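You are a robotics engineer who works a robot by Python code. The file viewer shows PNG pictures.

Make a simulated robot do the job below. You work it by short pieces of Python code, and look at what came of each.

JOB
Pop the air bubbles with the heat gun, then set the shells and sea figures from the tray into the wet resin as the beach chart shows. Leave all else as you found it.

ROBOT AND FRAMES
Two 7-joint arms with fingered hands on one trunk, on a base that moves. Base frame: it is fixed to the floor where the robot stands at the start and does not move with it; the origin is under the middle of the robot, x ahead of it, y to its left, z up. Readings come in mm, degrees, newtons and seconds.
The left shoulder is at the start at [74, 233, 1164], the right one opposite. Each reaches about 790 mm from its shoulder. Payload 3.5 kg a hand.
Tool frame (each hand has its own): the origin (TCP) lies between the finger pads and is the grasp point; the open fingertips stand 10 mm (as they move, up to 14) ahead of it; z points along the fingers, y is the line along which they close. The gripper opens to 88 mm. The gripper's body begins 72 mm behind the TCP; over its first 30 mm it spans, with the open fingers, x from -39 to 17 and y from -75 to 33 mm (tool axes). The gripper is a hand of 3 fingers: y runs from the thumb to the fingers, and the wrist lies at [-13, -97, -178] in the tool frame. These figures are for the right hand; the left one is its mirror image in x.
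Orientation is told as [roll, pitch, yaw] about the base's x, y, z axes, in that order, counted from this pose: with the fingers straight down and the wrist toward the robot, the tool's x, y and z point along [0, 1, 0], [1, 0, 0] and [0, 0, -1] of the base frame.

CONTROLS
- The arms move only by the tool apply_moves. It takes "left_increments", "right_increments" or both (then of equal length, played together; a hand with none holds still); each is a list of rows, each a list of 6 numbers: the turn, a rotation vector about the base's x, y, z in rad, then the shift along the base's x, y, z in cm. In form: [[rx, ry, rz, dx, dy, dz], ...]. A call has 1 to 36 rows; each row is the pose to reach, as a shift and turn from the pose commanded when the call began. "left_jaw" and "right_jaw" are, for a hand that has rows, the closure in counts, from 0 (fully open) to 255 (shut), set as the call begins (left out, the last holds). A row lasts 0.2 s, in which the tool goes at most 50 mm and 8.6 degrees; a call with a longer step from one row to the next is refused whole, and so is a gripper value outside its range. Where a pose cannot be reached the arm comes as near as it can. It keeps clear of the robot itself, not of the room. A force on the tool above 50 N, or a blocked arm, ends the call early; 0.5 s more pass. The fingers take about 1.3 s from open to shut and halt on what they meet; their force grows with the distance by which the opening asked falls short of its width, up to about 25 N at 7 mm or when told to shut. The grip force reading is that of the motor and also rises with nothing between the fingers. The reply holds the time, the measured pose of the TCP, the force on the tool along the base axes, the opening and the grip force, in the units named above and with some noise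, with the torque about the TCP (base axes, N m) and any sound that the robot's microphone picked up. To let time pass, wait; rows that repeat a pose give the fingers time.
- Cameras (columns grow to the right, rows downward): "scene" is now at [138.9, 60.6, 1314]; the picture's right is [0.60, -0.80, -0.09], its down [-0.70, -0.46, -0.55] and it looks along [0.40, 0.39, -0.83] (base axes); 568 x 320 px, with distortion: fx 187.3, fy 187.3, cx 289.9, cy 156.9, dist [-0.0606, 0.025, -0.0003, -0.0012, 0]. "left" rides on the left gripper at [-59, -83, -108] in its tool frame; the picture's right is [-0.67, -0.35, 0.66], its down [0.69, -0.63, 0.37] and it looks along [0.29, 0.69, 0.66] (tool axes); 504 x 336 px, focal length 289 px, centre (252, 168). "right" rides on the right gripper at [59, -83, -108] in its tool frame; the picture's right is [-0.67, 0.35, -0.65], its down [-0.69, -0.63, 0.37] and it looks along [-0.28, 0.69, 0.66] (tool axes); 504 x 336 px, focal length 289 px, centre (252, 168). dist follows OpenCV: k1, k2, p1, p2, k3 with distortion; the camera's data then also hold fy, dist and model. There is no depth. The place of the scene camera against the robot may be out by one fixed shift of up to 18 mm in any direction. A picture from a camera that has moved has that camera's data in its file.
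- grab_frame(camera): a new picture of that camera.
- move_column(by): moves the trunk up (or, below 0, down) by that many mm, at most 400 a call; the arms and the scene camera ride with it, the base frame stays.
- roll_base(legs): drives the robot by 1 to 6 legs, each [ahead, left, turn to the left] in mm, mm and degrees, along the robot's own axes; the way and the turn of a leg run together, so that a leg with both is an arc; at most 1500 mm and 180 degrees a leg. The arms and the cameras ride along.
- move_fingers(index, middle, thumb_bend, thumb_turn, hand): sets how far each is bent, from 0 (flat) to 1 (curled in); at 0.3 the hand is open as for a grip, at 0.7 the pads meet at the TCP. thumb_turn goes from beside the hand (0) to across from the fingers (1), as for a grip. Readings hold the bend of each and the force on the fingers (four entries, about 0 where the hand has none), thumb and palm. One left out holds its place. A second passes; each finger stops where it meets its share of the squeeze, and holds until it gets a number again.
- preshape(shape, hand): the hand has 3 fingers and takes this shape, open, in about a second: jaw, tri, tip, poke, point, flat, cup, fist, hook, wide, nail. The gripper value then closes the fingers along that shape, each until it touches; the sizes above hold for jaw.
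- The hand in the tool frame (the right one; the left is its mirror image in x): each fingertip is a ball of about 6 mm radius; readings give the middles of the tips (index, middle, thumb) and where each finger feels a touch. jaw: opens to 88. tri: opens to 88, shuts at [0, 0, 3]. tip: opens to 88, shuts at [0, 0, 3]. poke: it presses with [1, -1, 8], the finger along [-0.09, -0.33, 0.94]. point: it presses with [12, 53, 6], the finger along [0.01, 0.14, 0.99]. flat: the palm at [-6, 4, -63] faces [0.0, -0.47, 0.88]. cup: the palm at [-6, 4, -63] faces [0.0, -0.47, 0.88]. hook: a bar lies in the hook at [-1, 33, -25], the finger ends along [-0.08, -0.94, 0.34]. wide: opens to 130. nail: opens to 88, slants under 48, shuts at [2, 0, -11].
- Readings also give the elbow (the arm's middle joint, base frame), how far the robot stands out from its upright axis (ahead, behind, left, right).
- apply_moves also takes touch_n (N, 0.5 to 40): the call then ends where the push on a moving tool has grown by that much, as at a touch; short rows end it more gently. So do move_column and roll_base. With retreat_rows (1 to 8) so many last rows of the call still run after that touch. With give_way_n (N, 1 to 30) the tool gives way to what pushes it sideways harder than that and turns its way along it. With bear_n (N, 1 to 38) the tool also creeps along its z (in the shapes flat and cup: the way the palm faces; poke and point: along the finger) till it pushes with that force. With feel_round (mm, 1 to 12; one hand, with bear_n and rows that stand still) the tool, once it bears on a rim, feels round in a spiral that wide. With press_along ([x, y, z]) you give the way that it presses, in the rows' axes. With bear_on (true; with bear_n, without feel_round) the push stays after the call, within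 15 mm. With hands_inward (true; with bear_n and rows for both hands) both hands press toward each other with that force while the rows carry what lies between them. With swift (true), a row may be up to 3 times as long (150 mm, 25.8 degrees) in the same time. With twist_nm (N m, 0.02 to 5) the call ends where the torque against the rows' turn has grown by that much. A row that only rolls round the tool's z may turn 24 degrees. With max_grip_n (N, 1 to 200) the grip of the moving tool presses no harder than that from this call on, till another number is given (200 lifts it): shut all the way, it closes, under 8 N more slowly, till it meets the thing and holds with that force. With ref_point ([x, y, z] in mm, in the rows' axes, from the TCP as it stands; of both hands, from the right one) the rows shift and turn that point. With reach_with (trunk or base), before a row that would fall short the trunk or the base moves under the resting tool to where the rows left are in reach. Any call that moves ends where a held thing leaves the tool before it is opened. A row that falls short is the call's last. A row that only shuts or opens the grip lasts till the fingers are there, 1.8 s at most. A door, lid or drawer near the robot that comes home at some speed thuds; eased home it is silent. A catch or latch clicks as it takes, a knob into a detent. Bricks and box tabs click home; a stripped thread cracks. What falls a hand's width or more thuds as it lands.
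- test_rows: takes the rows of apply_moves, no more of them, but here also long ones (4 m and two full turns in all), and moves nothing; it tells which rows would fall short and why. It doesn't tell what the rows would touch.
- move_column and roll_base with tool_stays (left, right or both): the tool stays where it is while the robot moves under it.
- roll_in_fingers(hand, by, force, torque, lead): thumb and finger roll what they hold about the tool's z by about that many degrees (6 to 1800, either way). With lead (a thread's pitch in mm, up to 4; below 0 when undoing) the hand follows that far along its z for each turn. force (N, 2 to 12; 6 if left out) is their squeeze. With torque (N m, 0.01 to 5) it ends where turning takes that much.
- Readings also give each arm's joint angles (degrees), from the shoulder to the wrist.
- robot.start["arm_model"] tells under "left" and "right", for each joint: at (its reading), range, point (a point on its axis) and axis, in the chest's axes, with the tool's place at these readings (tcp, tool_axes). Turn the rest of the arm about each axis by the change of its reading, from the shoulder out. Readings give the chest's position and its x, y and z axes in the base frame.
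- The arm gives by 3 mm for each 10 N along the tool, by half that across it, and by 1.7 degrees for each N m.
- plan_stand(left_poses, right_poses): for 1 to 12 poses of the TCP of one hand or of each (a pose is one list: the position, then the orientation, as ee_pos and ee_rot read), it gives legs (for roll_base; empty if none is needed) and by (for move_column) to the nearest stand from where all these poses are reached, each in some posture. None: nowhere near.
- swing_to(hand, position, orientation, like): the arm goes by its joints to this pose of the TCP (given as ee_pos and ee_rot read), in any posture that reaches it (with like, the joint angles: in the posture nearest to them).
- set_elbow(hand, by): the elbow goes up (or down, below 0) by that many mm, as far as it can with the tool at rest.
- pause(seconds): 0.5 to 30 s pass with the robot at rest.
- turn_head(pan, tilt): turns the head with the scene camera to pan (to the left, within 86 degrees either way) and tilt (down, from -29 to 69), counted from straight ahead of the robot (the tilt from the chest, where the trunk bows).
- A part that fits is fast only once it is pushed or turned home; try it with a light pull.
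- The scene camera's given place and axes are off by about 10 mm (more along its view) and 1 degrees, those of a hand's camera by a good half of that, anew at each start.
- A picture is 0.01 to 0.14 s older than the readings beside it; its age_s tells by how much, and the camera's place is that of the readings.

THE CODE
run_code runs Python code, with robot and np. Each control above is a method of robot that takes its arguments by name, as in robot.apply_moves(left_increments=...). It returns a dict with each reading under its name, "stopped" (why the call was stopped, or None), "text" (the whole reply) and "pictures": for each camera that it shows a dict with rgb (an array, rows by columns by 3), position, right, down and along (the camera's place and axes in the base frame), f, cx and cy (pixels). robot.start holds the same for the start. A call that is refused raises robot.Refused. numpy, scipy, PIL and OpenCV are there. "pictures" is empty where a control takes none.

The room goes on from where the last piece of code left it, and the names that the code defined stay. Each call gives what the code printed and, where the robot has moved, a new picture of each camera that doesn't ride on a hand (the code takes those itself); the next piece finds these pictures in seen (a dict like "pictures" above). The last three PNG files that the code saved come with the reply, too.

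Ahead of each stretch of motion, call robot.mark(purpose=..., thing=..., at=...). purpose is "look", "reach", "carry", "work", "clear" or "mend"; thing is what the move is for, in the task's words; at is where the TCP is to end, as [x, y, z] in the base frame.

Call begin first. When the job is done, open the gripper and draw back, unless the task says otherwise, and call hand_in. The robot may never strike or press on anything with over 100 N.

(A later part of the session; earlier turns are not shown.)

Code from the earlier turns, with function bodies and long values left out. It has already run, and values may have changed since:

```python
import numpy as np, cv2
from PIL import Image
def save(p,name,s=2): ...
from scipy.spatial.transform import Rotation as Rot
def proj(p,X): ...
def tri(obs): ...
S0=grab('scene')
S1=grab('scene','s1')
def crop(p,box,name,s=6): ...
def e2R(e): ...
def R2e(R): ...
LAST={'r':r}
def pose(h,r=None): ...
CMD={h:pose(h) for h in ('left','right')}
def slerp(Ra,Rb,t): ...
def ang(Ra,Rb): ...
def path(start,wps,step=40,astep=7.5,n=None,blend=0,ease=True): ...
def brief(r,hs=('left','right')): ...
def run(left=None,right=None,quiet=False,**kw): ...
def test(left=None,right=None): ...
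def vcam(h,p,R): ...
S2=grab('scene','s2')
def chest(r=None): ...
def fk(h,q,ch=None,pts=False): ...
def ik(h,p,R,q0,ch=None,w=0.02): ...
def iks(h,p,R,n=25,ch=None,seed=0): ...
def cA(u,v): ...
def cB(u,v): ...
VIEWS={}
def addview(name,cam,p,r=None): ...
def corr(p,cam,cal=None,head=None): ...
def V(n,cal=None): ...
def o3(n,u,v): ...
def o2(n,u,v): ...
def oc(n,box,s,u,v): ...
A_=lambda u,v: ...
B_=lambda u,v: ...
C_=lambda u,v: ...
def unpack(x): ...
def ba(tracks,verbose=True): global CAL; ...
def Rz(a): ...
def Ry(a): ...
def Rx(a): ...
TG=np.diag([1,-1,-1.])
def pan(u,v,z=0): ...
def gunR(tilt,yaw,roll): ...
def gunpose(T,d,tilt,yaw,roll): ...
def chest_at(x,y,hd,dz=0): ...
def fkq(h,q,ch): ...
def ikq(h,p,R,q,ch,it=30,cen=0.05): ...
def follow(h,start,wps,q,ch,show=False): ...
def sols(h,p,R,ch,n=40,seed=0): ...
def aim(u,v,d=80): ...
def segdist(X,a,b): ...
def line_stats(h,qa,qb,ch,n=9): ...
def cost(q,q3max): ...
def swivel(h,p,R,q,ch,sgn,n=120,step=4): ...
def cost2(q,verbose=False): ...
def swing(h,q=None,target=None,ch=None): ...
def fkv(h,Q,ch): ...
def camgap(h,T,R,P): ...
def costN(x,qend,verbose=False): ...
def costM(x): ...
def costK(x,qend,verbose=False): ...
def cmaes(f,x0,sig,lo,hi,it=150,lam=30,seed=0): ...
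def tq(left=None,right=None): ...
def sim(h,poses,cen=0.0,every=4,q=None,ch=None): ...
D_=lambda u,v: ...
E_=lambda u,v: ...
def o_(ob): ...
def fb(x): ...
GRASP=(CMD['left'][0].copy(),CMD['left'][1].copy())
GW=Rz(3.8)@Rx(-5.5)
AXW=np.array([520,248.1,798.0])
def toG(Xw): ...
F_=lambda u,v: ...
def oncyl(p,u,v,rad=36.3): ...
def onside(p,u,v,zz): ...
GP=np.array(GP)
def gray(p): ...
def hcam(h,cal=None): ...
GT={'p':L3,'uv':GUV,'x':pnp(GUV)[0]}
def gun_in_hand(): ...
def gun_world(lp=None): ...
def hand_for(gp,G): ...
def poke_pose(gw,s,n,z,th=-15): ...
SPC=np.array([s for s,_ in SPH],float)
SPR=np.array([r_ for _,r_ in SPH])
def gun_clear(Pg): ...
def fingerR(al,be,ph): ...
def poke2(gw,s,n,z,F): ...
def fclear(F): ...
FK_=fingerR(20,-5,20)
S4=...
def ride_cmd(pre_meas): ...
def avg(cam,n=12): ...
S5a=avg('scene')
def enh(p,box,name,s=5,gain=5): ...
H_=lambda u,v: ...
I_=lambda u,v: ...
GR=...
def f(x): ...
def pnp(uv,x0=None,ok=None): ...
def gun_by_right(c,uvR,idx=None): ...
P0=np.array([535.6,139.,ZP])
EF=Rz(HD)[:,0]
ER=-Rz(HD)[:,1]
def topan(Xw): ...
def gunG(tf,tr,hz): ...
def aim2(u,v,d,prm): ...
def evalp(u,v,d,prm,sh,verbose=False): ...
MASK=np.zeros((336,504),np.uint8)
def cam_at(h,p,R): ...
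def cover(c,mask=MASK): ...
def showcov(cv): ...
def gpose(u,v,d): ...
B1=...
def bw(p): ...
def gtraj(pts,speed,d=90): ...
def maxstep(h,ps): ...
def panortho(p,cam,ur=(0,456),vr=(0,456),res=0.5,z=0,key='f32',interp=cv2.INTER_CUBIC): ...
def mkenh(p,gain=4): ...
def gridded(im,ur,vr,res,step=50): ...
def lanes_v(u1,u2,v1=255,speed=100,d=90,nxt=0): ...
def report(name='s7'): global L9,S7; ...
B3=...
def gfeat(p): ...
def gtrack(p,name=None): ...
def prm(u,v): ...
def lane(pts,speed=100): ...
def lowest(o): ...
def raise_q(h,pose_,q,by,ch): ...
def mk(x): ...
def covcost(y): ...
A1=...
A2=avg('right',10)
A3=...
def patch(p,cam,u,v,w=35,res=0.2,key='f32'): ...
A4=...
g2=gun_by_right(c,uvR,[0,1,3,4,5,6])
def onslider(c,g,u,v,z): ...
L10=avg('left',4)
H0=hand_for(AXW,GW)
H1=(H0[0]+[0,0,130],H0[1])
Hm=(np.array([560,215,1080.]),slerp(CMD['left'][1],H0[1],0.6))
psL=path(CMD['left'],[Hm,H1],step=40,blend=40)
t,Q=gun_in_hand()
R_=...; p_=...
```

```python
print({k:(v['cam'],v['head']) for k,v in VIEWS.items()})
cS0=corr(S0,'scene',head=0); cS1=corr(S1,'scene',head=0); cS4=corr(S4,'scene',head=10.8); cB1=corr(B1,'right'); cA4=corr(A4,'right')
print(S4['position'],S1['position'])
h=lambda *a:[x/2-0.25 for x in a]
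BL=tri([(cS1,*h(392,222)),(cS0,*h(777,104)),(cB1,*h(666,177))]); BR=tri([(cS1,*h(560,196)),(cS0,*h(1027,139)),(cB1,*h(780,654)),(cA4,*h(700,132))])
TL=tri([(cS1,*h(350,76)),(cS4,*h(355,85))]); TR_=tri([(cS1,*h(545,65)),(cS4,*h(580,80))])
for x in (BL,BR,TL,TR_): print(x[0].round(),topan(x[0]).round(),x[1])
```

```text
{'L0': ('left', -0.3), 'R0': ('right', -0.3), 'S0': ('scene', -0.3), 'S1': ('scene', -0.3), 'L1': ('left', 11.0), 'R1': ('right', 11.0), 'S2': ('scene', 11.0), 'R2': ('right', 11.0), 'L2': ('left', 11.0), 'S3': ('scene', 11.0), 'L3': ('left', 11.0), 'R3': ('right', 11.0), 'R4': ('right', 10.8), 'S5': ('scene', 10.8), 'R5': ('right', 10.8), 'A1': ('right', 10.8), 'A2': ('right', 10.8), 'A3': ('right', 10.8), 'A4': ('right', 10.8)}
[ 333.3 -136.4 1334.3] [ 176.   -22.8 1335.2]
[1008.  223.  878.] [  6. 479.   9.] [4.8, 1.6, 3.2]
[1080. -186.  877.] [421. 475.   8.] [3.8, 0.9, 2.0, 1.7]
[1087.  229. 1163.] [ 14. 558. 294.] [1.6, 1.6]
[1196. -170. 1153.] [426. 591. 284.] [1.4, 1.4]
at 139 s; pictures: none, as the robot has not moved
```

```python
from scipy.optimize import minimize
from scipy.ndimage import distance_transform_edt, map_coordinates
CH=np.array([pan(6,479,9),pan(421,475,8),pan(424,575,286),pan(10,570,290)])
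edge=np.concatenate([np.linspace(CH[i],CH[(i+1)%4],5,endpoint=False) for i in range(4)])
free=np.pad((MASK==0).astype(np.uint8),200)
SD=distance_transform_edt(free)-distance_transform_edt(1-free)
Rn=CMD['right'][1]; Rt=e2R([0,0,10])
pn=CMD['right'][0]; pt=np.array([700,-560,1000.])
def cost(x,show=False):
    p_,R_=mk(x); c_=cam_at('right',p_,R_); uv=proj(c_,edge)
    sd=map_coordinates(SD,[np.clip(uv[:,1]+200,0,735),np.clip(uv[:,0]+200,0,903)],order=1)
    pen=np.sum(np.maximum(0,6-sd)**2)
    q_=proj(c_,CH); area=0.5*abs(np.dot(q_[:,0],np.roll(q_[:,1],1))-np.dot(q_[:,1],np.roll(q_[:,0],1)))
    res=np.sqrt(415*300/area)
    det=ang(Rn,R_)+ang(R_,Rt)-ang(Rn,Rt); dp=np.linalg.norm(p_-pn)+np.linalg.norm(p_-pt)-np.linalg.norm(pn-pt)
    if show: print(np.round(x),'res',round(res,2),'det',round(det),round(dp),'pen',round(pen),q_.round().tolist())
    return pen+100*res+1.0*det+0.2*dp+np.maximum(0,220-x[2])**2
best=[]
rng=np.random.default_rng(0)
for k in range(14):
    x0=np.array([300,150,260,0,-45,10])+rng.normal(0,[50,50,30,25,15,25])
    s=minimize(cost,x0,method='Powell',options=dict(maxfev=1500)); best.append((s.fun,s.x))
best.sort(key=lambda t:t[0])
for f_,x in best[:6]: print(round(f_)); cost(x,True)
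```

```text
217
[424. 155. 241.  41. -16.  -9.] res 1.74 det 32 57 pen 0 [[6.0, 181.0], [235.0, 208.0], [257.0, 45.0], [5.0, 5.0]]
224
[234. 122. 317.  31. -16. -26.] res 1.75 det 35 65 pen 1 [[5.0, 199.0], [237.0, 205.0], [262.0, 70.0], [5.0, 5.0]]
232
[431. 207. 282.  31. -21.   4.] res 1.75 det 33 116 pen 0 [[5.0, 168.0], [221.0, 253.0], [284.0, 95.0], [53.0, 5.0]]
256
[262.  66. 303.  51. -24. -34.] res 1.94 det 57 24 pen 1 [[23.0, 284.0], [244.0, 245.0], [234.0, 116.0], [11.0, 116.0]]
272
[162.  67. 279. -13. -38.   8.] res 1.98 det 69 22 pen 0 [[5.0, 97.0], [169.0, 255.0], [263.0, 170.0], [157.0, 5.0]]
290
[224.  76. 317. -21. -42.  31.] res 1.95 det 88 37 pen 0 [[5.0, 133.0], [134.0, 323.0], [253.0, 235.0], [161.0, 70.0]]
at 139 s; pictures: none, as the robot has not moved
```

```python
def cost2(x): return cost(x)+0.002*((x[0]-350)**2)+0.02*(x[2]-280)**2
s=minimize(cost2,[380,160,270,35,-18,-8],method='Powell'); xv=s.x; cost(xv,True)
# margin: back off 25 mm along the view
pv,Rv=mk(xv); cv_=cam_at('right',pv,Rv); d_=CH.mean(0)-cv_['position']; d_/=np.linalg.norm(d_); pv=pv-25*d_
print(topan(pv).round(),pv.round(),R2e(Rv).round(),proj(cam_at('right',pv,Rv),CH).round())
back=poke2(g2,13,14,-60,FK_)
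psR=path(CMD['right'],[back,(pv,Rv)],step=40,blend=15)
o=sim('right',psR,every=1); print(lowest(o))
print(tq(left=[CMD['left']]*2+psL,right=psR+[psR[-1]]*(len(psL)+2-len(psR))))
```

```text
[353. 153. 281.  36. -16. -13.] res 1.71 det 30 65 pen 0 [[5.0, 189.0], [241.0, 218.0], [270.0, 65.0], [10.0, 5.0]]
[357. 130. 291.] [ 730. -188. 1160.] [ 36. -16. -13.] [[ 11. 186.]
 [237. 214.]
 [265.  68.]
 [ 17.  11.]]
0 [ 570.   31. 1147.] [  82.   20.  -44.  111. -134.   74.  -22.] 0 elb [ 635. -402. 1080.] wr [ 577. -158. 1221.]
1 [ 581.   -6. 1141.] [  78.   26.  -42.  116. -132.   76.  -25.] 0 elb [ 636. -436. 1069.] wr [ 586. -194. 1217.]
2 [ 592.  -21. 1142.] [  81.   30.  -42.  116. -131.   80.  -31.] 0 elb [ 642. -448. 1091.] wr [ 590. -203. 1232.]
3 [ 603.  -34. 1144.] [  84.   33.  -43.  116. -130.   83.  -35.] 0 elb [ 645. -460. 1114.] wr [ 592. -210. 1245.]
4 [ 614.  -48. 1145.] [  87.   36.  -45.  116. -130.   85.  -40.] 0 elb [ 647. -471. 1136.] wr [ 593. -216. 1257.]
5 [ 625.  -61. 1147.] [  91.   40.  -47.  117. -130.   87.  -45.] 0 elb [ 646. -481. 1158.] wr [ 593. -221. 1267.]
6 [ 636.  -74. 1148.] [  94.   43.  -50.  117. -131.   89.  -49.] 0 elb [ 644. -491. 1179.] wr [ 592. -226. 1276.]
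7 [ 647.  -88. 1150.] [  97.   46.  -53.  118. -132.   90.  -53.] 0 elb [ 640. -501. 1199.] wr [ 590. -230. 1282.]
8 [ 658. -101. 1151.] [ 101.   49.  -57.  118. -133.   90.  -57.] 0 elb [ 635. -510. 1218.] wr [ 588. -235. 1286.]
9 [ 669. -114. 1153.] [ 105.   52.  -61.  119. -134.   91.  -60.] 0 elb [ 628. -518. 1237.] wr [ 585. -239. 1289.]
10 [ 680. -128. 1154.] [ 108.   54.  -65.  121. -136.   90.  -62.] 0 elb [ 621. -526. 1255.] wr [ 582. -243. 1289.]
11 [ 691. -141. 1155.] [ 112.   57.  -70.  122. -138.   89.  -64.] 0 elb [ 612. -533. 1273.] wr [ 580. -248. 1287.]
12 [ 702. -154. 1157.] [ 117.   59.  -76.  123. -141.   88.  -66.] 0 elb [ 602. -539. 1290.] wr [ 578. -253. 1283.]
13 [ 713. -168. 1158.] [ 122.   61.  -83.  125. -144.   86.  -66.] 0 elb [ 590. -544. 1307.] wr [ 576. -259. 1277.]
14 [ 724. -181. 1160.] [ 128.   62.  -91.  127. -148.   84.  -66.] 0 elb [ 578. -547. 1325.] wr [ 576. -265. 1269.]
15 [ 730. -188. 1160.] [ 130.   62.  -96.  127. -150.   83.  -65.] 0 elb [ 571. -548. 1334.] wr [ 576. -269. 1265.]
(array([583.,  -8., 200.]), array([337., -12., 348.]), 0)
every row is in reach
at 139 s; pictures: scene
```

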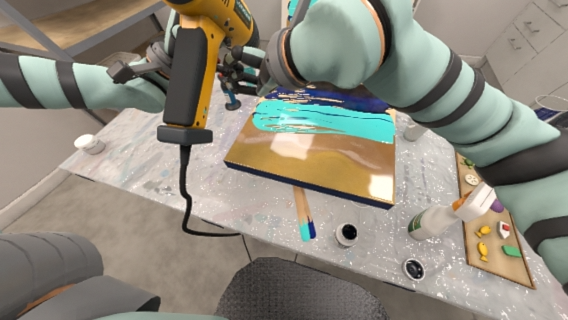

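```python
b1=poke2(g2,12,12,-22,FK_); b2=poke2(g2,13,16,-65,FK_); b2=(b2[0]+[0,0,6],slerp(b2[1],Rv,0.12))
psR=path(CMD['right'],[b1,b2,(pv,Rv)],step=40,blend=10)
o=sim('right',psR,every=0); print(lowest(o),len(psR))
H1=(H0[0]+[0,0,70],H0[1])
psL=[CMD['left']]*2+path(CMD['left'],[Hm,(H0[0]+[0,0,130],H0[1]),H1],step=40,blend=40)
robot.mark(purpose='carry',thing='heat gun back to its place',at=H0[0].round().tolist())
r=run(left=psL,right=psR)
C1=avg('right',16); addview('C1','right',C1); save(C1,'C1.png',2)
L11=avg('left',4); gtrack(L11); save(L11,'L11.png',2)
gp,G=gun_world(); print(gp.round(1),Rot.from_matrix(G).as_euler('xyz',degrees=True).round(1))
```

```text
(array([550.,  -2., 213.]), array([299., -17., 351.]), 0) 15
t 142.7 stopped None
left [513.8, 238.6, 860.5] [-7.3, -11.5, -79.6] F [0.0, 0.0, -6.5] T [-0.3, -0.1, 0.32] w 75.6 g 25.2 ff [15.2, 11.0, 0.0, 0.0, 28.5, 0.0] 
   q [87.1, 92.4, -119.0, 85.9, -38.7, 82.1, 37.6] elb [310.8, 301.5, 1195.5]
right [729.9, -187.4, 1161.2] [35.7, -16.0, -13.2] F [-0.1, 0.0, 0.8] T [0.0, 0.0, 0.03] w 0.0 g 0.1 ff [0.0, 0.0, 0.0, 0.0, 0.0, 0.0] 
   q [117.1, 62.2, -79.0, 127.8, -156.3, 95.2, -77.3] elb [597.6, -558.5, 1286.1]
  >> left_touch: [[-5.5, 35.0, -11.5], [10.1, 36.3, 4.0], [-2.7, -35.8, -2.4]]
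  >> left joints allow a turn about the tool's z of: [260.0, -60.0]
  >> right joints allow a turn about the tool's z of: [300.0, -240.0]
gun in hand [  0.4 -58.4 -51. ] [ 34.5  34.1 -27.3] rms 0.75 n 13
[508.4 306.  898.4] [ 19.7 -28.8  33.4]
at 143 s; pictures: scene, C1.png, L11.png
```

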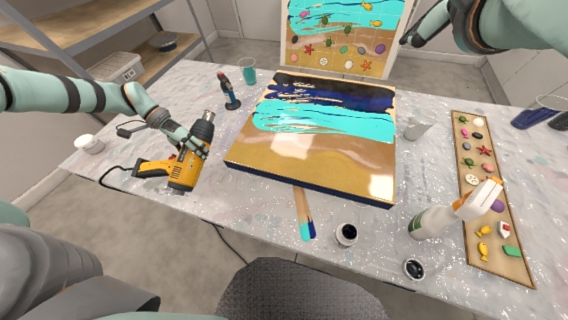

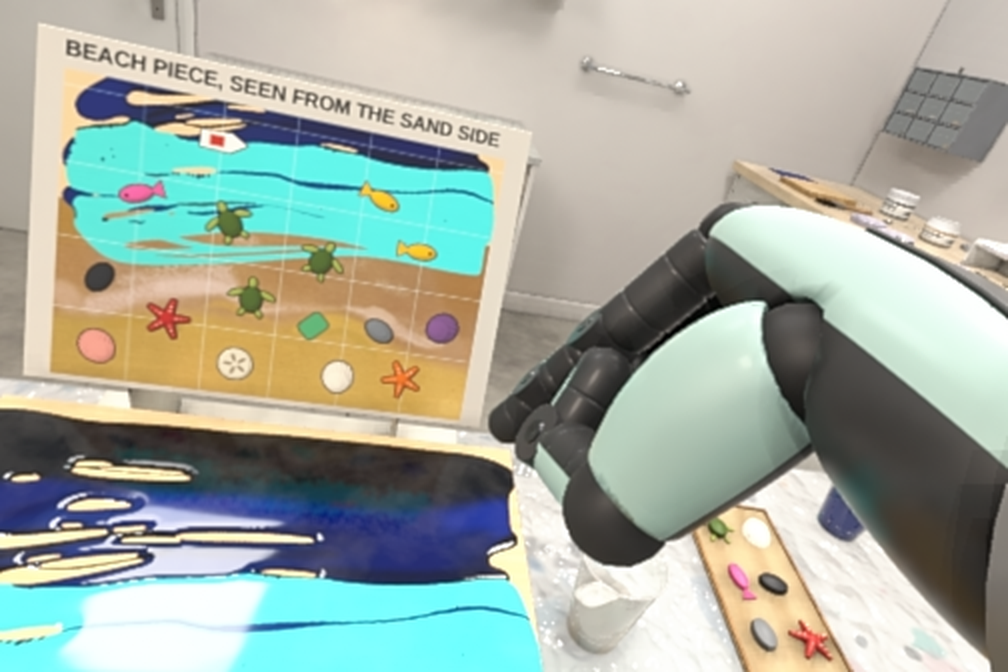

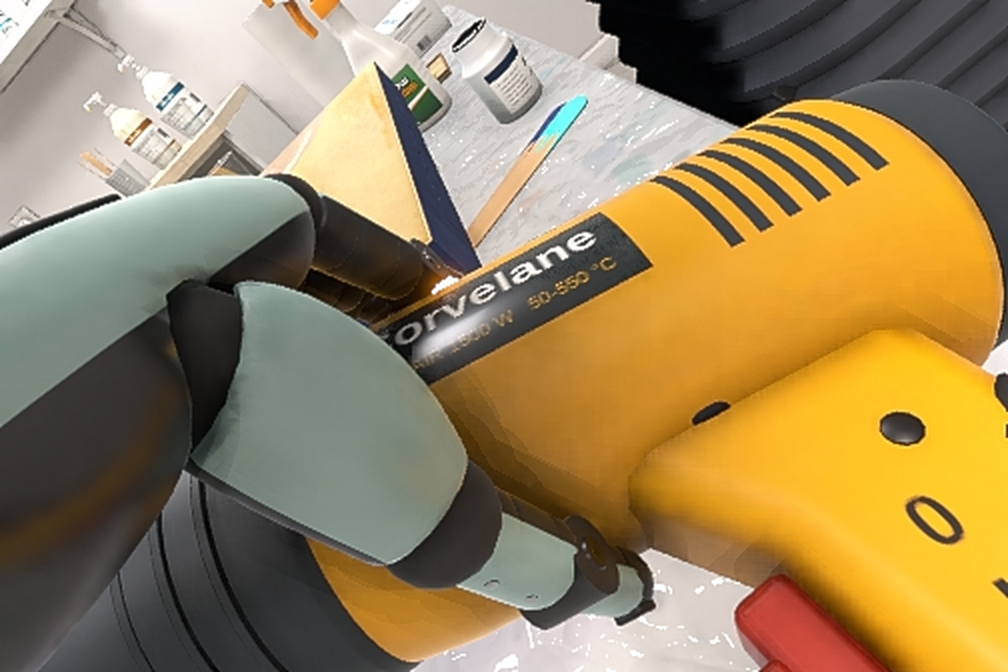

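```python
print(GP.round(1)); print(GR.round(1))
ft,ns=gfeat(L11); print(ft,ns)
ft0,ns0=gfeat(L10); print(ft0)
print(CMD['left'][0],R2e(CMD['left'][1]))
S9=avg('scene',12); crop(S9,(80,90,260,230),'S9c.png',6)
```

```text
[[-38.   10.8  34.6]
 [-51.3  14.6  33.2]
 [-53.6  14.7  33.2]
 [-57.3  14.8  33.2]
 [-59.5  14.7  33.2]
 [-63.2  14.9  33.1]
 [-65.4  14.7  33.2]
 [-68.9  14.9  33.1]
 [-71.1  14.7  33.2]
 [-74.5  14.8  33.1]
 [-76.9  14.7  33.2]
 [-80.3  14.8  33.1]
 [-82.7  14.8  33.2]
 [-55.1  50.3  17.9]
 [-48.3  63.1  18.5]
 [-48.3  72.   18.5]]
[[ 24.6 -10.8 -34.7]
 [ 24.6  10.8 -34.7]
 [-38.  -10.8 -34.7]
 [-38.   10.8 -34.7]
 [-55.1  50.3 -17.9]
 [-51.3  14.7 -33.2]
 [-53.6  14.7 -33.2]
 [-51.3 -14.7 -33.2]
 [-53.6 -14.7 -33.2]
 [-24.6  79.7  -7.5]]
{1: array([367., 122.]), 2: array([370.33333333, 119.66666667]), 3: array([381.33333333, 114.33333333]), 4: array([385.        , 111.66666667]), 5: array([395.66666667, 106.66666667]), 6: array([399.33333333, 104.        ]), 7: array([409.33333333,  99.33333333]), 8: array([413.66666667,  96.33333333]), 9: array([423.66666667,  91.66666667]), 10: array([428.,  89.]), 11: array([439.        ,  83.66666667]), 12: array([442.33333333,  81.33333333]), 0: array([325., 132.])} 6
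{1: array([326., 118.]), 2: array([331., 114.]), 3: array([342.        , 106.33333333]), 4: array([347.66666667, 102.        ]), 5: array([358.66666667,  94.33333333]), 6: array([364.66666667,  89.66666667]), 7: array([376.33333333,  81.66666667]), 8: array([382.66666667,  76.66666667]), 9: array([394.66666667,  68.33333333]), 10: array([401.33333333,  63.33333333]), 11: array([413.66666667,  54.66666667]), 12: array([420.66666667,  49.33333333]), 0: array([283., 135.])}
[518.7816836  247.51678087 861.7264655 ] [ -7.25405866 -10.70950337 -79.87711445]
at 143 s; pictures: S9c.png
```

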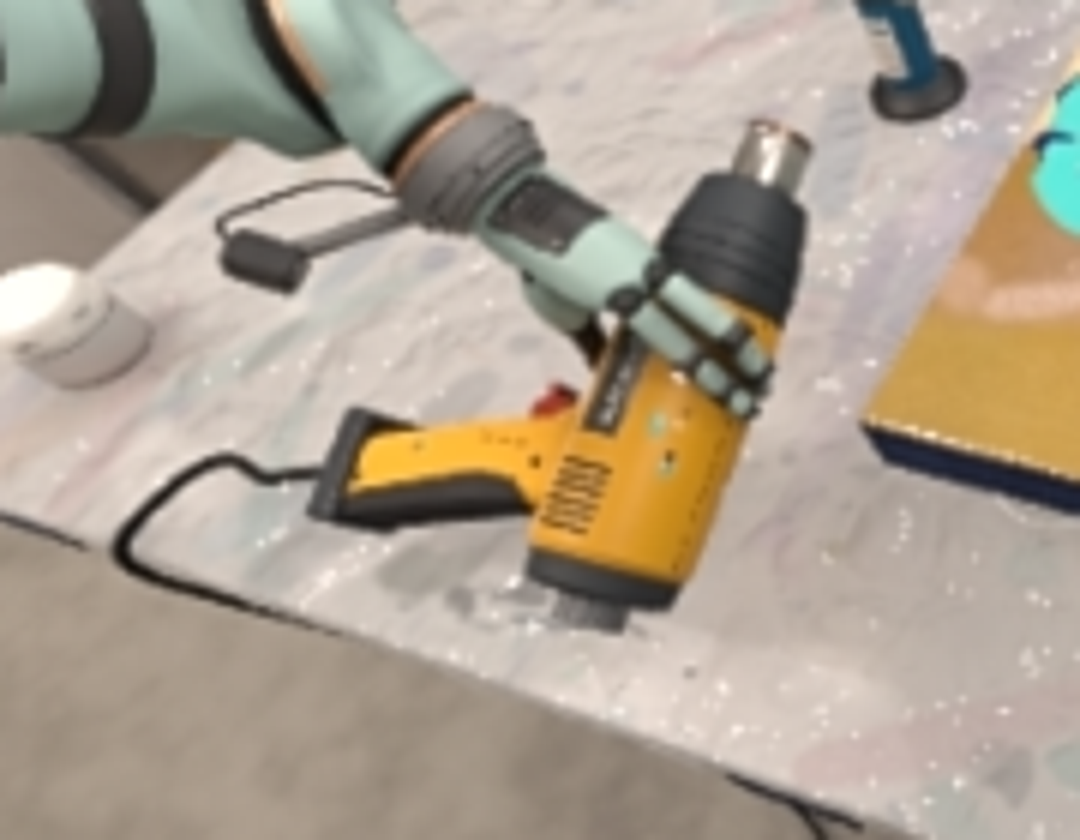

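```python
uv=np.array([ft.get(k,[0,0]) for k in range(16)],float); uv[13]=[450.3,213.8]; uv[14]=[466.8,259.8]; ok=np.arange(16)<15
x0=np.r_[0.5,0.8,-6.3,np.radians([5.6,6.4,5.9])]
x,e=pnp(uv,x0,ok); print(x[:3].round(1),np.degrees(x[3:]).round(1),e)
GT.update(p=L11,x=x,uv=proj(hcam('left'),GP@(Rot.from_rotvec(x[3:]).as_matrix()@TG).T+x[:3]))
gp,G=gun_world(); print(gp.round(1),Rot.from_matrix(G).as_euler('xyz',degrees=True).round(1))
print('nozzle',(gp+142*G[:,0]).round(),'rear',(gp-125*G[:,0]).round(),'foot',(gp+G@[-112,200,0]).round())
cS9=corr(S9,'scene'); print((proj(cS9,[gp+142*G[:,0],gp-125*G[:,0],gp+G@[-112,200,0]])+.5-[80,90])*6)
Hn=hand_for(AXW,GW); print(Hn[0].round(1),R2e(Hn[1]).round(1))
print(robot.test_rows(left_increments=[[0,0,0,0,0,0]])['text']); p,R=pose('left'); print(p+np.array(LAST['r']['left_fingertips'])@R.T)
```

```text
[-0.8  1.3 -5.7] [ 0.9 24.1 -0.4] 0.667146190699167
[513.8 238.5 866.4] [-11.1 -16.5  14.1]
nozzle [646. 272. 907.] rear [398. 209. 831.] foot [373. 405. 798.]
[[778.51755704 129.82204239]
 [588.96636955 632.39748627]
 [339.3359583  535.26332092]]
[518.3 248.7 792.4] [-24.1  -6.4 -86.4]
every row is in reach
left fingertips at the last pose, as now bent (base frame): [[517.0, 199.0, 865.0], [532.0, 206.0, 861.0], [506.0, 280.0, 850.0]]
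[[515.19529333 195.56598561 866.39803034]
 [530.66228757 203.16756909 861.83644973]
 [503.23135757 276.48938359 849.90809705]]
at 143 s; pictures: scene
```

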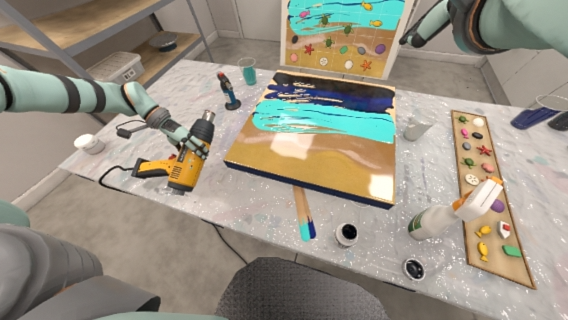

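```python
CMD['left']=(pose('left')[0],CMD['left'][1])
Hn=hand_for(AXW,GW); Hup=(Hn[0]+[0,0,16],Hn[1])
mid=((CMD['left'][0]+Hup[0])/2+[0,0,8],slerp(CMD['left'][1],Hn[1],0.8))
ps=path(CMD['left'],[mid,Hup],step=20,astep=5,blend=6); print(len(ps),tq(left=ps))
r=run(left=ps)
if not r['stopped']:
    r=run(left=path(CMD['left'],[(Hn[0]+[0,0,-8],Hn[1])],n=6,ease=False),touch_n=6.5)
L12=avg('left',4); save(L12,'L12.png',2)
S10=avg('scene',12); crop(S10,(80,90,260,230),'S10c.png',6)
```

```text
6 every row is in reach
t 144.3 stopped None
left [518.5, 251.5, 807.5] [-24.3, -7.2, -86.1] F [-1.8, -0.4, -6.4] T [-0.27, -0.12, 0.55] w 75.9 g 25.0 ff [15.6, 12.0, 0.0, 0.0, 28.9, 0.0] 
   q [81.2, 72.1, -121.9, 63.2, -48.5, 101.4, 32.9] elb [397.2, 275.4, 1146.3]
  >> left_touch: [[-5.1, 35.2, -11.0], [9.9, 35.6, 3.9], [-0.1, -36.4, -1.9]]
  >> left joints allow a turn about the tool's z of: [260.0, -80.0]
resync left
t 145.9 stopped stopped in row 5 (left hand): the force on the tool changed by as much as was asked; the commanded pose now lies on the row's line, as far along as the tool got
left [518.9, 251.0, 794.7] [-24.9, -7.0, -85.6] F [-1.8, -0.6, -5.3] T [-0.22, 0.05, 0.51] w 76.3 g 25.0 ff [16.5, 12.6, 0.0, 0.0, 28.2, 0.0] 
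   q [79.1, 70.2, -121.4, 60.6, -48.0, 101.7, 32.2] elb [404.4, 273.2, 1133.3]
  >> left_touch: [[-5.5, 36.1, -9.3], [8.9, 36.7, 4.0], [-0.3, -36.8, -2.6]]
  >> left joints allow a turn about the tool's z of: [260.0, -80.0]
  >> stopped in row 5 (left hand): the force on the tool changed by as much as was asked; the commanded pose now lies on the row's line, as far along as the tool got
at 146 s; pictures: scene, L12.png, S10c.png
```

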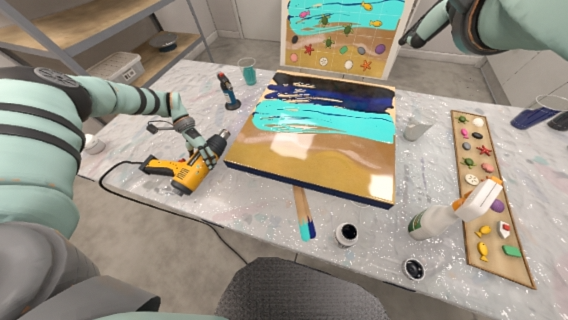

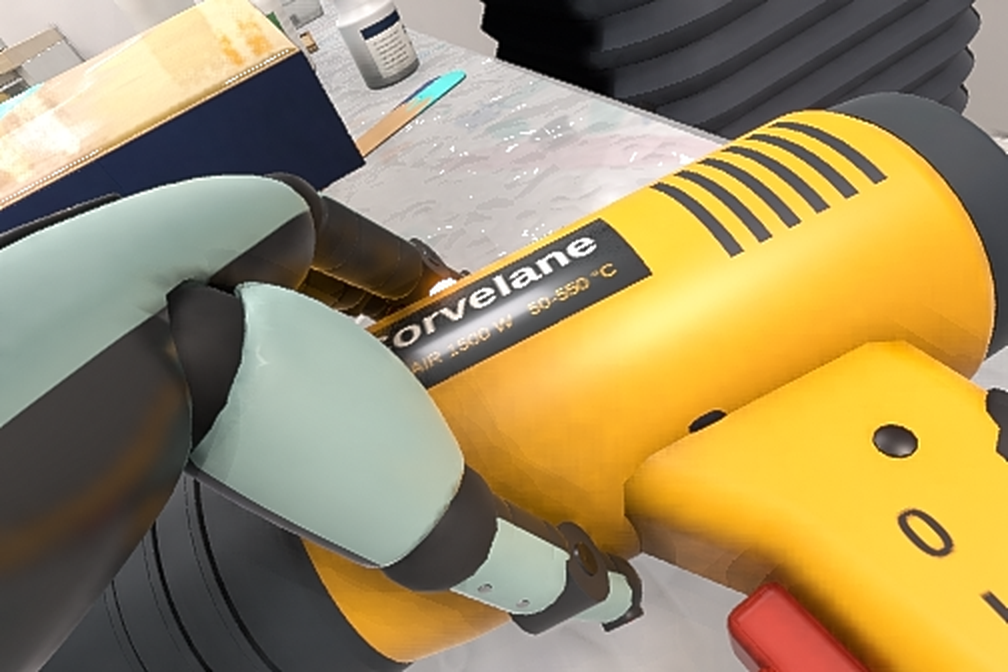

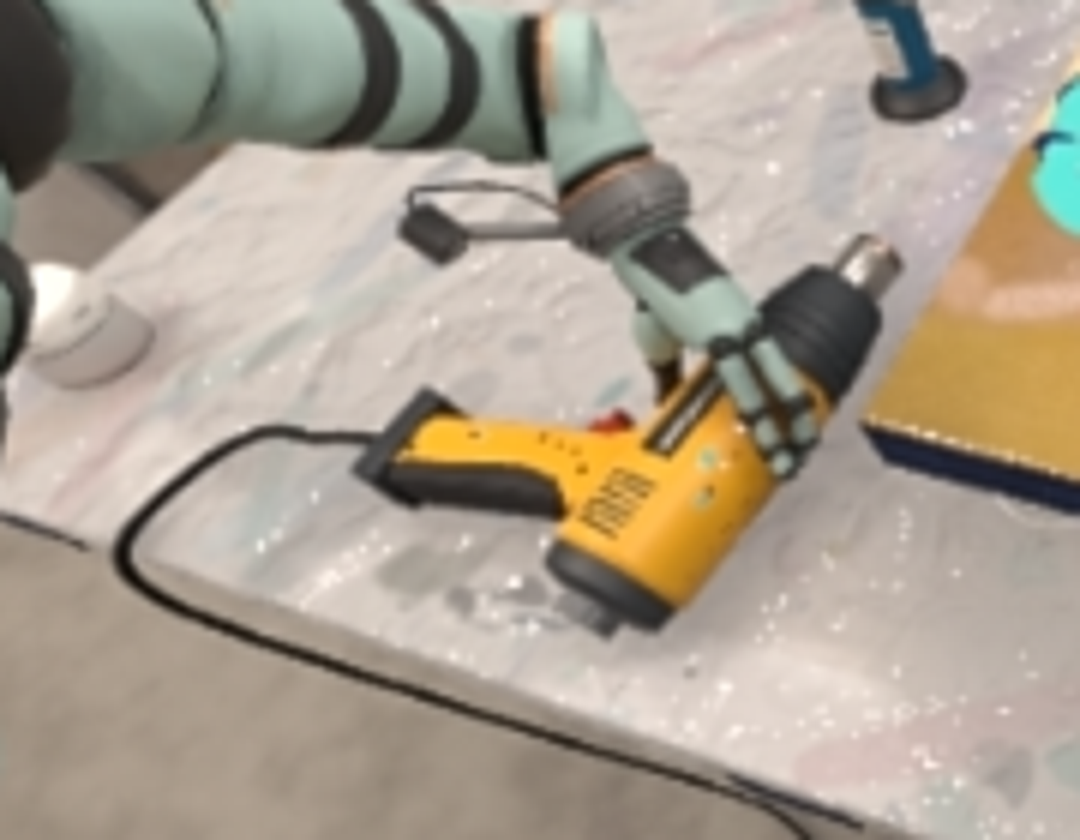

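```python
gtrack(L12); gp,G=gun_world(); print(gp.round(1),Rot.from_matrix(G).as_euler('xyz',degrees=True).round(1))
p_,R_=CMD['left']
r=run(left=[(p_+[0,0,-3.5],R_)])
```

```text
Traceback (most recent call last):
  File "code110", line 1, in <module>
    gtrack(L12); gp,G=gun_world(); print(gp.round(1),Rot.from_matrix(G).as_euler('xyz',degrees=True).round(1))
    ~~~~~~^^^^^
  File "code74", line 25, in gtrack
    ft,ns=gfeat(p); ok=np.array([k in ft for k in range(16)]); uv=np.array([ft.get(k,[0,0]) for k in range(16)],float)
          ~~~~~^^^
  File "code74", line 9, in gfeat
    i=near(uv[13],2500,7000); j=near(uv[14],1200,4500)
  File "code74", line 8, in near
    c=[(np.linalg.norm(cen[i]-pt),i) for i in range(1,n) if amin<st[i,4]<amax and max(st[i,2],st[i,3])<150]; d,i=min(c); return i if d<rad else None
                                                                                                                 ~~~^^^
ValueError: min() iterable argument is empty
at 146 s; pictures: none, as the robot has not moved
```

```python
p_,R_=CMD['left']
r=run(left=[(p_+[0,0,-3.5],R_)])
```

```text
t 146.3 stopped None
left [518.6, 250.7, 794.9] [-24.3, -6.7, -86.2] F [-1.8, -1.1, 2.3] T [-0.25, 0.08, 0.59] w 76.3 g 25.2 ff [18.0, 12.0, 0.1, 0.0, 28.0, 0.0] 
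   q [79.0, 70.0, -121.3, 60.4, -48.2, 101.3, 32.1] elb [402.9, 271.9, 1131.9]
  >> left_touch: [[-6.3, 35.2, -10.0], [8.1, 35.6, 4.5], [-0.4, -36.6, -3.0]]
  >> left joints allow a turn about the tool's z of: [260.0, -80.0]
at 146 s; pictures: scene
```

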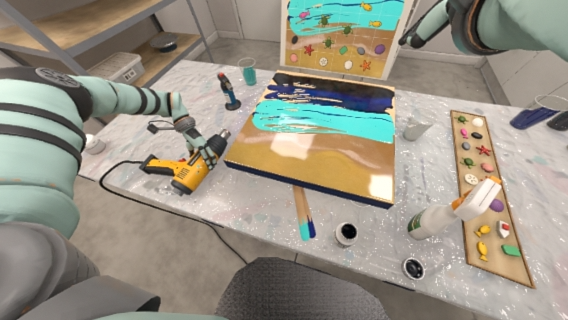

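```python
C1b=avg('right',40)
crop(C1b,(10,5,275,220),'C1c.png',5)
print(C1b['noise'])
```

```text
0.9059024908213222
at 146 s; pictures: C1c.png
```

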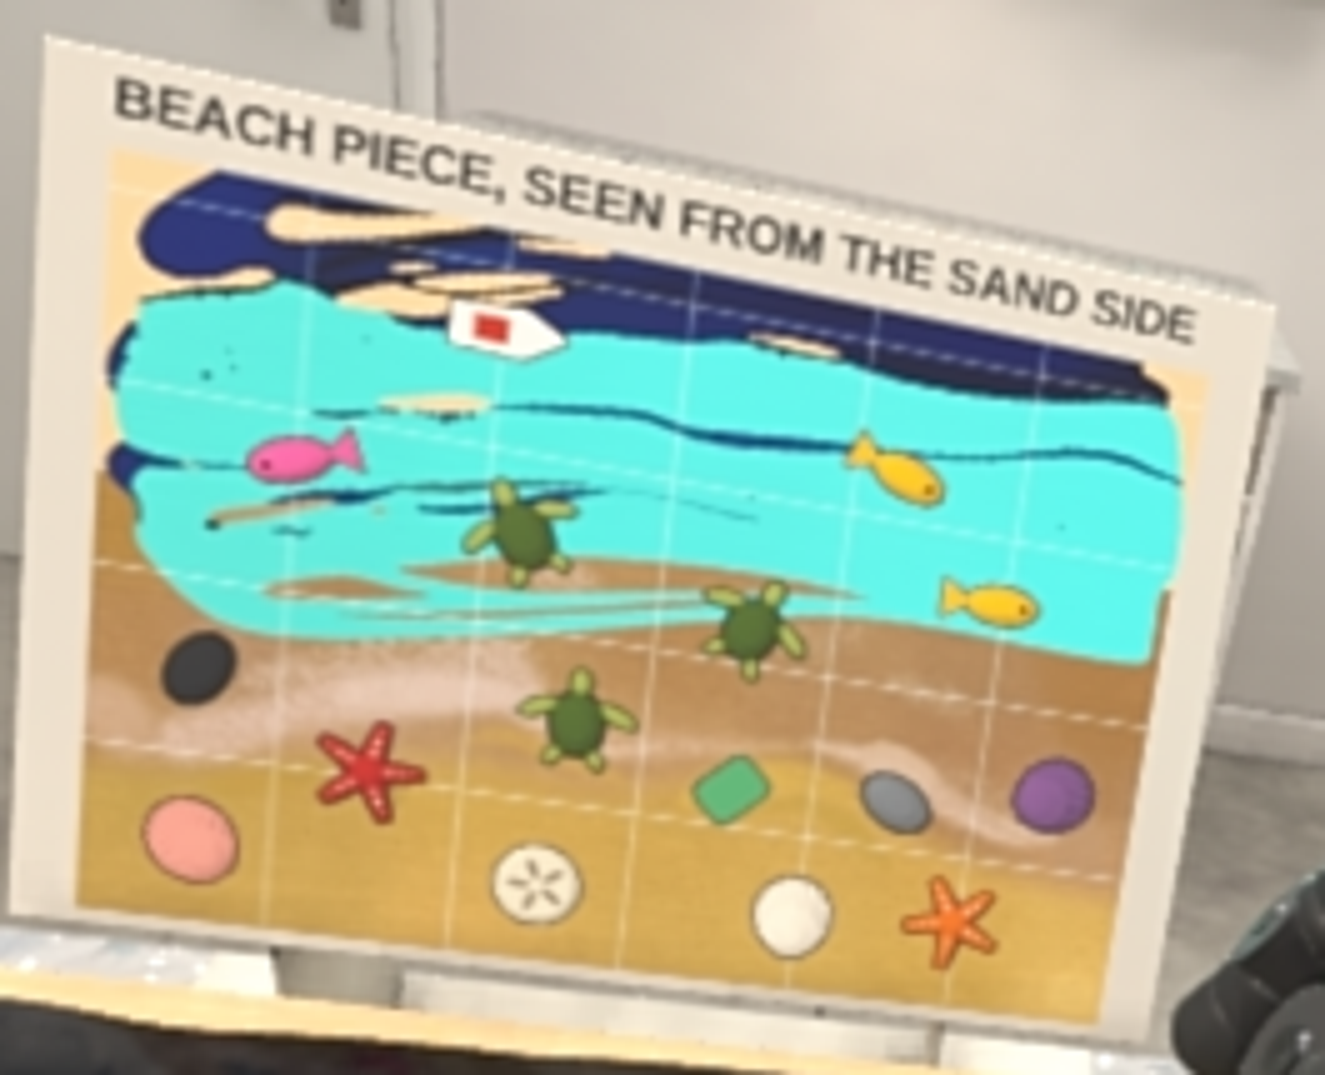

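```python
def c2p(u,v): return [(u+.5)/5-.5+10,(v+.5)/5-.5+5]
W=456.; g=W/6
src=np.array([c2p(76,905),c2p(1098,1024),c2p(87,738),c2p(97,562),c2p(112,188),c2p(1120,879),c2p(1146,726),c2p(1205,408),c2p(460,779),c2p(810,835),c2p(831,680),c2p(1015,549),c2p(312,220),c2p(512,254),c2p(695,290),c2p(1042,379)],np.float32)
dst=np.array([[0,0],[W,0],[0,g],[0,2*g],[0,4*g],[W,g],[W,2*g],[W,4*g],[2*g,g],[4*g,g],[4*g,2*g],[5*g,3*g],[g,4*g],[2*g,4*g],[3*g,4*g],[5*g,4*g]],np.float32)
Hc,_=cv2.findHomography(dst,src,0)
print((cv2.perspectiveTransform(src[None],np.linalg.inv(Hc))[0]-dst).round(1).tolist())
def chart_img(Hc,res=0.4,vr=(-10,340),ur=(-10,466),p=C1b):
    us=np.arange(ur[0],ur[1],res); vs=np.arange(vr[1],vr[0],-res); U_,V_=np.meshgrid(us,vs)
    q=cv2.perspectiveTransform(np.stack([U_,V_],-1).astype(np.float32),Hc)
    return cv2.remap(p['f32'],q[...,0],q[...,1],cv2.INTER_CUBIC)
CI=chart_img(Hc); im=np.clip(CI,0,255).astype(np.uint8).copy()
for k in range(7): cv2.line(im,(int((k*g+10)/.4),0),(int((k*g+10)/.4),20),(255,0,0),1); cv2.line(im,(0,int((340-k*g)/.4)),(20,int((340-k*g)/.4)),(255,0,0),1)
Image.fromarray(im).save('chart.png')
S11=avg('scene',30)
PO=panortho(S11,'scene',(-10,466),(-10,340),0.4); Image.fromarray(np.clip(PO,0,255).astype(np.uint8)).save('po.png')
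PO2=panortho(A1,'right',(-10,466),(-10,340),0.4); Image.fromarray(np.clip(PO2,0,255).astype(np.uint8)).save('po2.png')
```

```text
[[-1.2000000476837158, -0.4000000059604645], [0.8999999761581421, 0.699999988079071], [0.30000001192092896, -1.2000000476837158], [1.2000000476837158, -1.399999976158142], [0.800000011920929, -2.9000000953674316], [-0.800000011920929, -0.0], [-1.100000023841858, 0.699999988079071], [0.5, -0.6000000238418579], [-1.5, 3.700000047683716], [1.5, 0.4000000059604645], [1.600000023841858, -1.5], [-0.10000000149011612, -3.700000047683716], [-1.2999999523162842, 0.699999988079071], [0.30000001192092896, 3.700000047683716], [-1.0, 4.5], [0.20000000298023224, -2.5999999046325684]]
at 146 s; pictures: chart.png, po.png, po2.png
```

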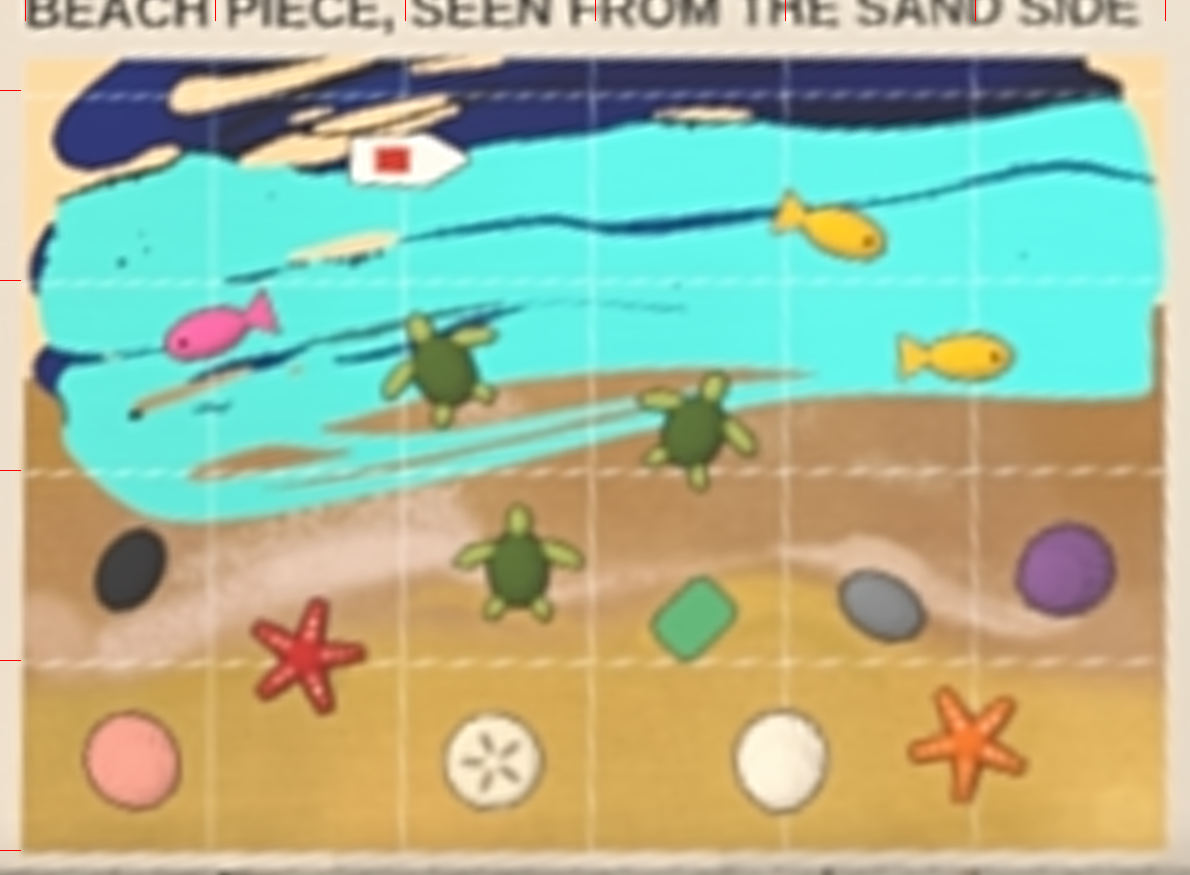

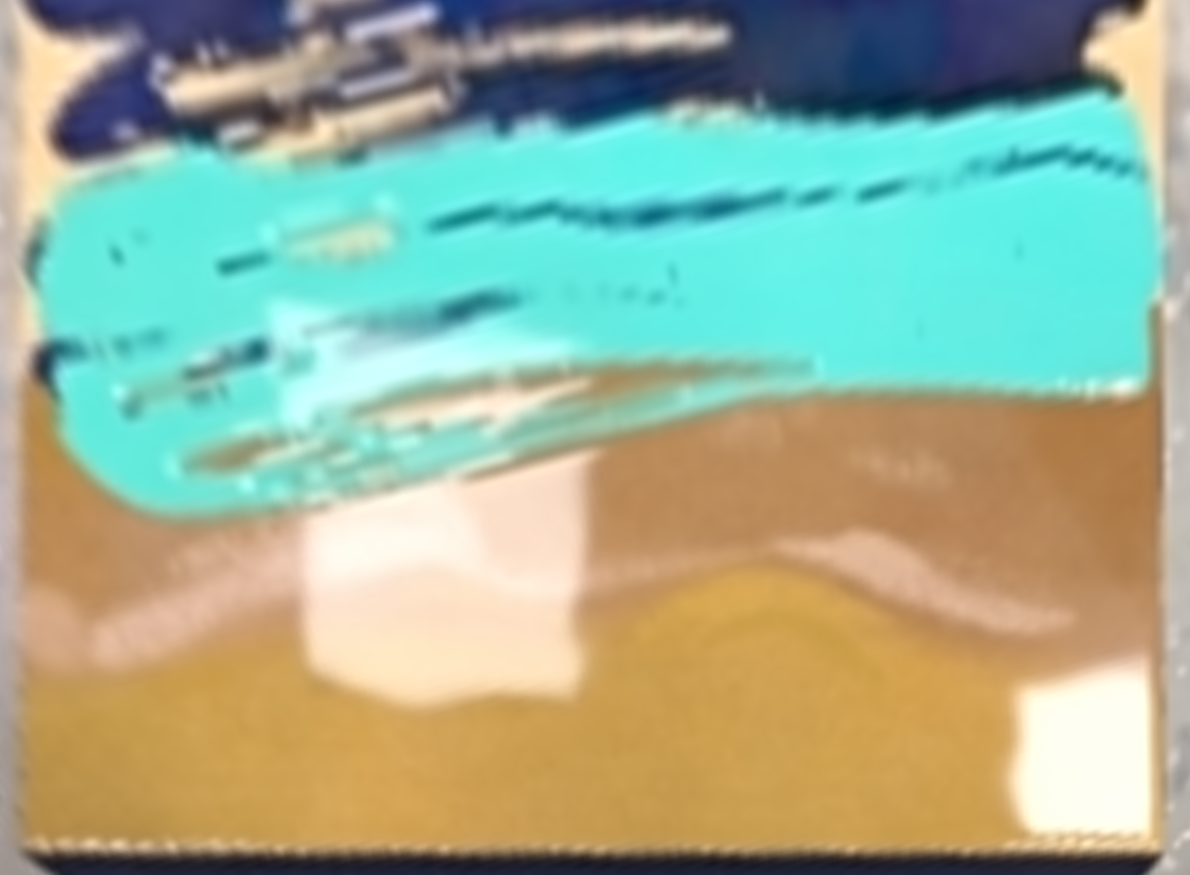

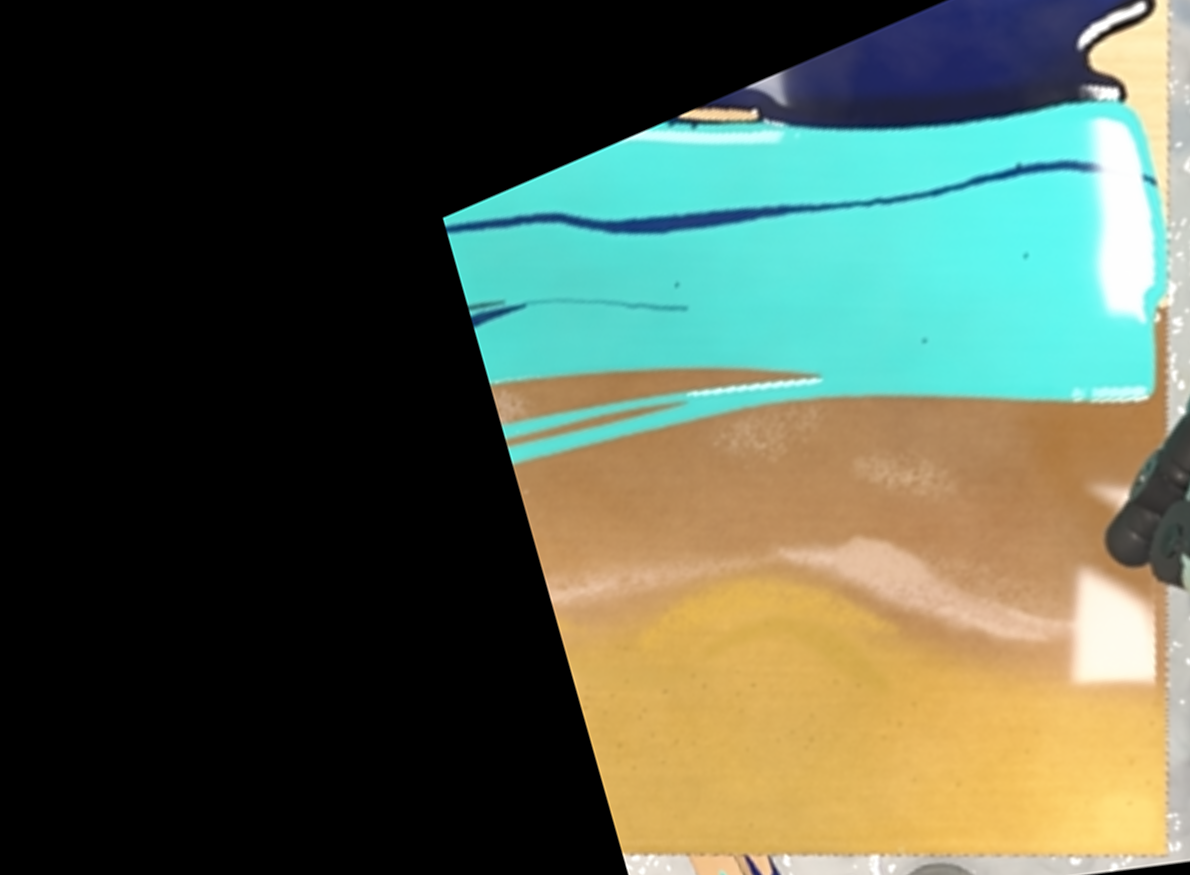

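```python
def trayortho(p,cam,z=768,ur=(650,850),vr=(-70,430),res=0.5,head=None):
    c=corr(p,cam,head=head); us=np.arange(ur[0],ur[1],res); vs=np.arange(vr[1],vr[0],-res)
    U_,V_=np.meshgrid(us,vs); Xs=P0+U_[...,None]*ER+V_[...,None]*EF; Xs[...,2]=z; uv=proj(c,Xs.reshape(-1,3)).astype(np.float32)
    Q=Xs.reshape(-1,3)-c['position']; uv[Q@c['along']/np.linalg.norm(Q,axis=1)<0.42]=-99
    src=p['f32'] if 'f32' in p else p['rgb'].astype(np.float32)
    im=np.clip(cv2.remap(src,uv[:,0].reshape(U_.shape),uv[:,1].reshape(U_.shape),cv2.INTER_CUBIC),0,255).astype(np.uint8)
    for u in range(int(np.ceil(ur[0]/50)*50),int(ur[1]),50): x=int((u-ur[0])/res); cv2.line(im,(x,0),(x,10),(255,0,0),1); cv2.putText(im,str(u),(x+2,12),0,0.4,(255,0,0),1)
    for v in range(int(np.ceil(vr[0]/50)*50),int(vr[1]),50): y=int((vr[1]-v)/res); cv2.line(im,(0,y),(10,y),(255,0,0),1); cv2.putText(im,str(v),(2,y-2),0,0.4,(255,0,0),1)
    return im
Image.fromarray(np.hstack([trayortho(S11,'scene'),trayortho(S5a,'scene'),trayortho(C1b,'right'),trayortho(B3,'right')])).save('tr1.png')
Image.fromarray(np.hstack([trayortho(A1,'right'),trayortho(A2,'right'),trayortho(A3,'right'),trayortho(A4,'right')])).save('tr2.png')
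```

```text
at 146 s; pictures: tr1.png, tr2.png
```

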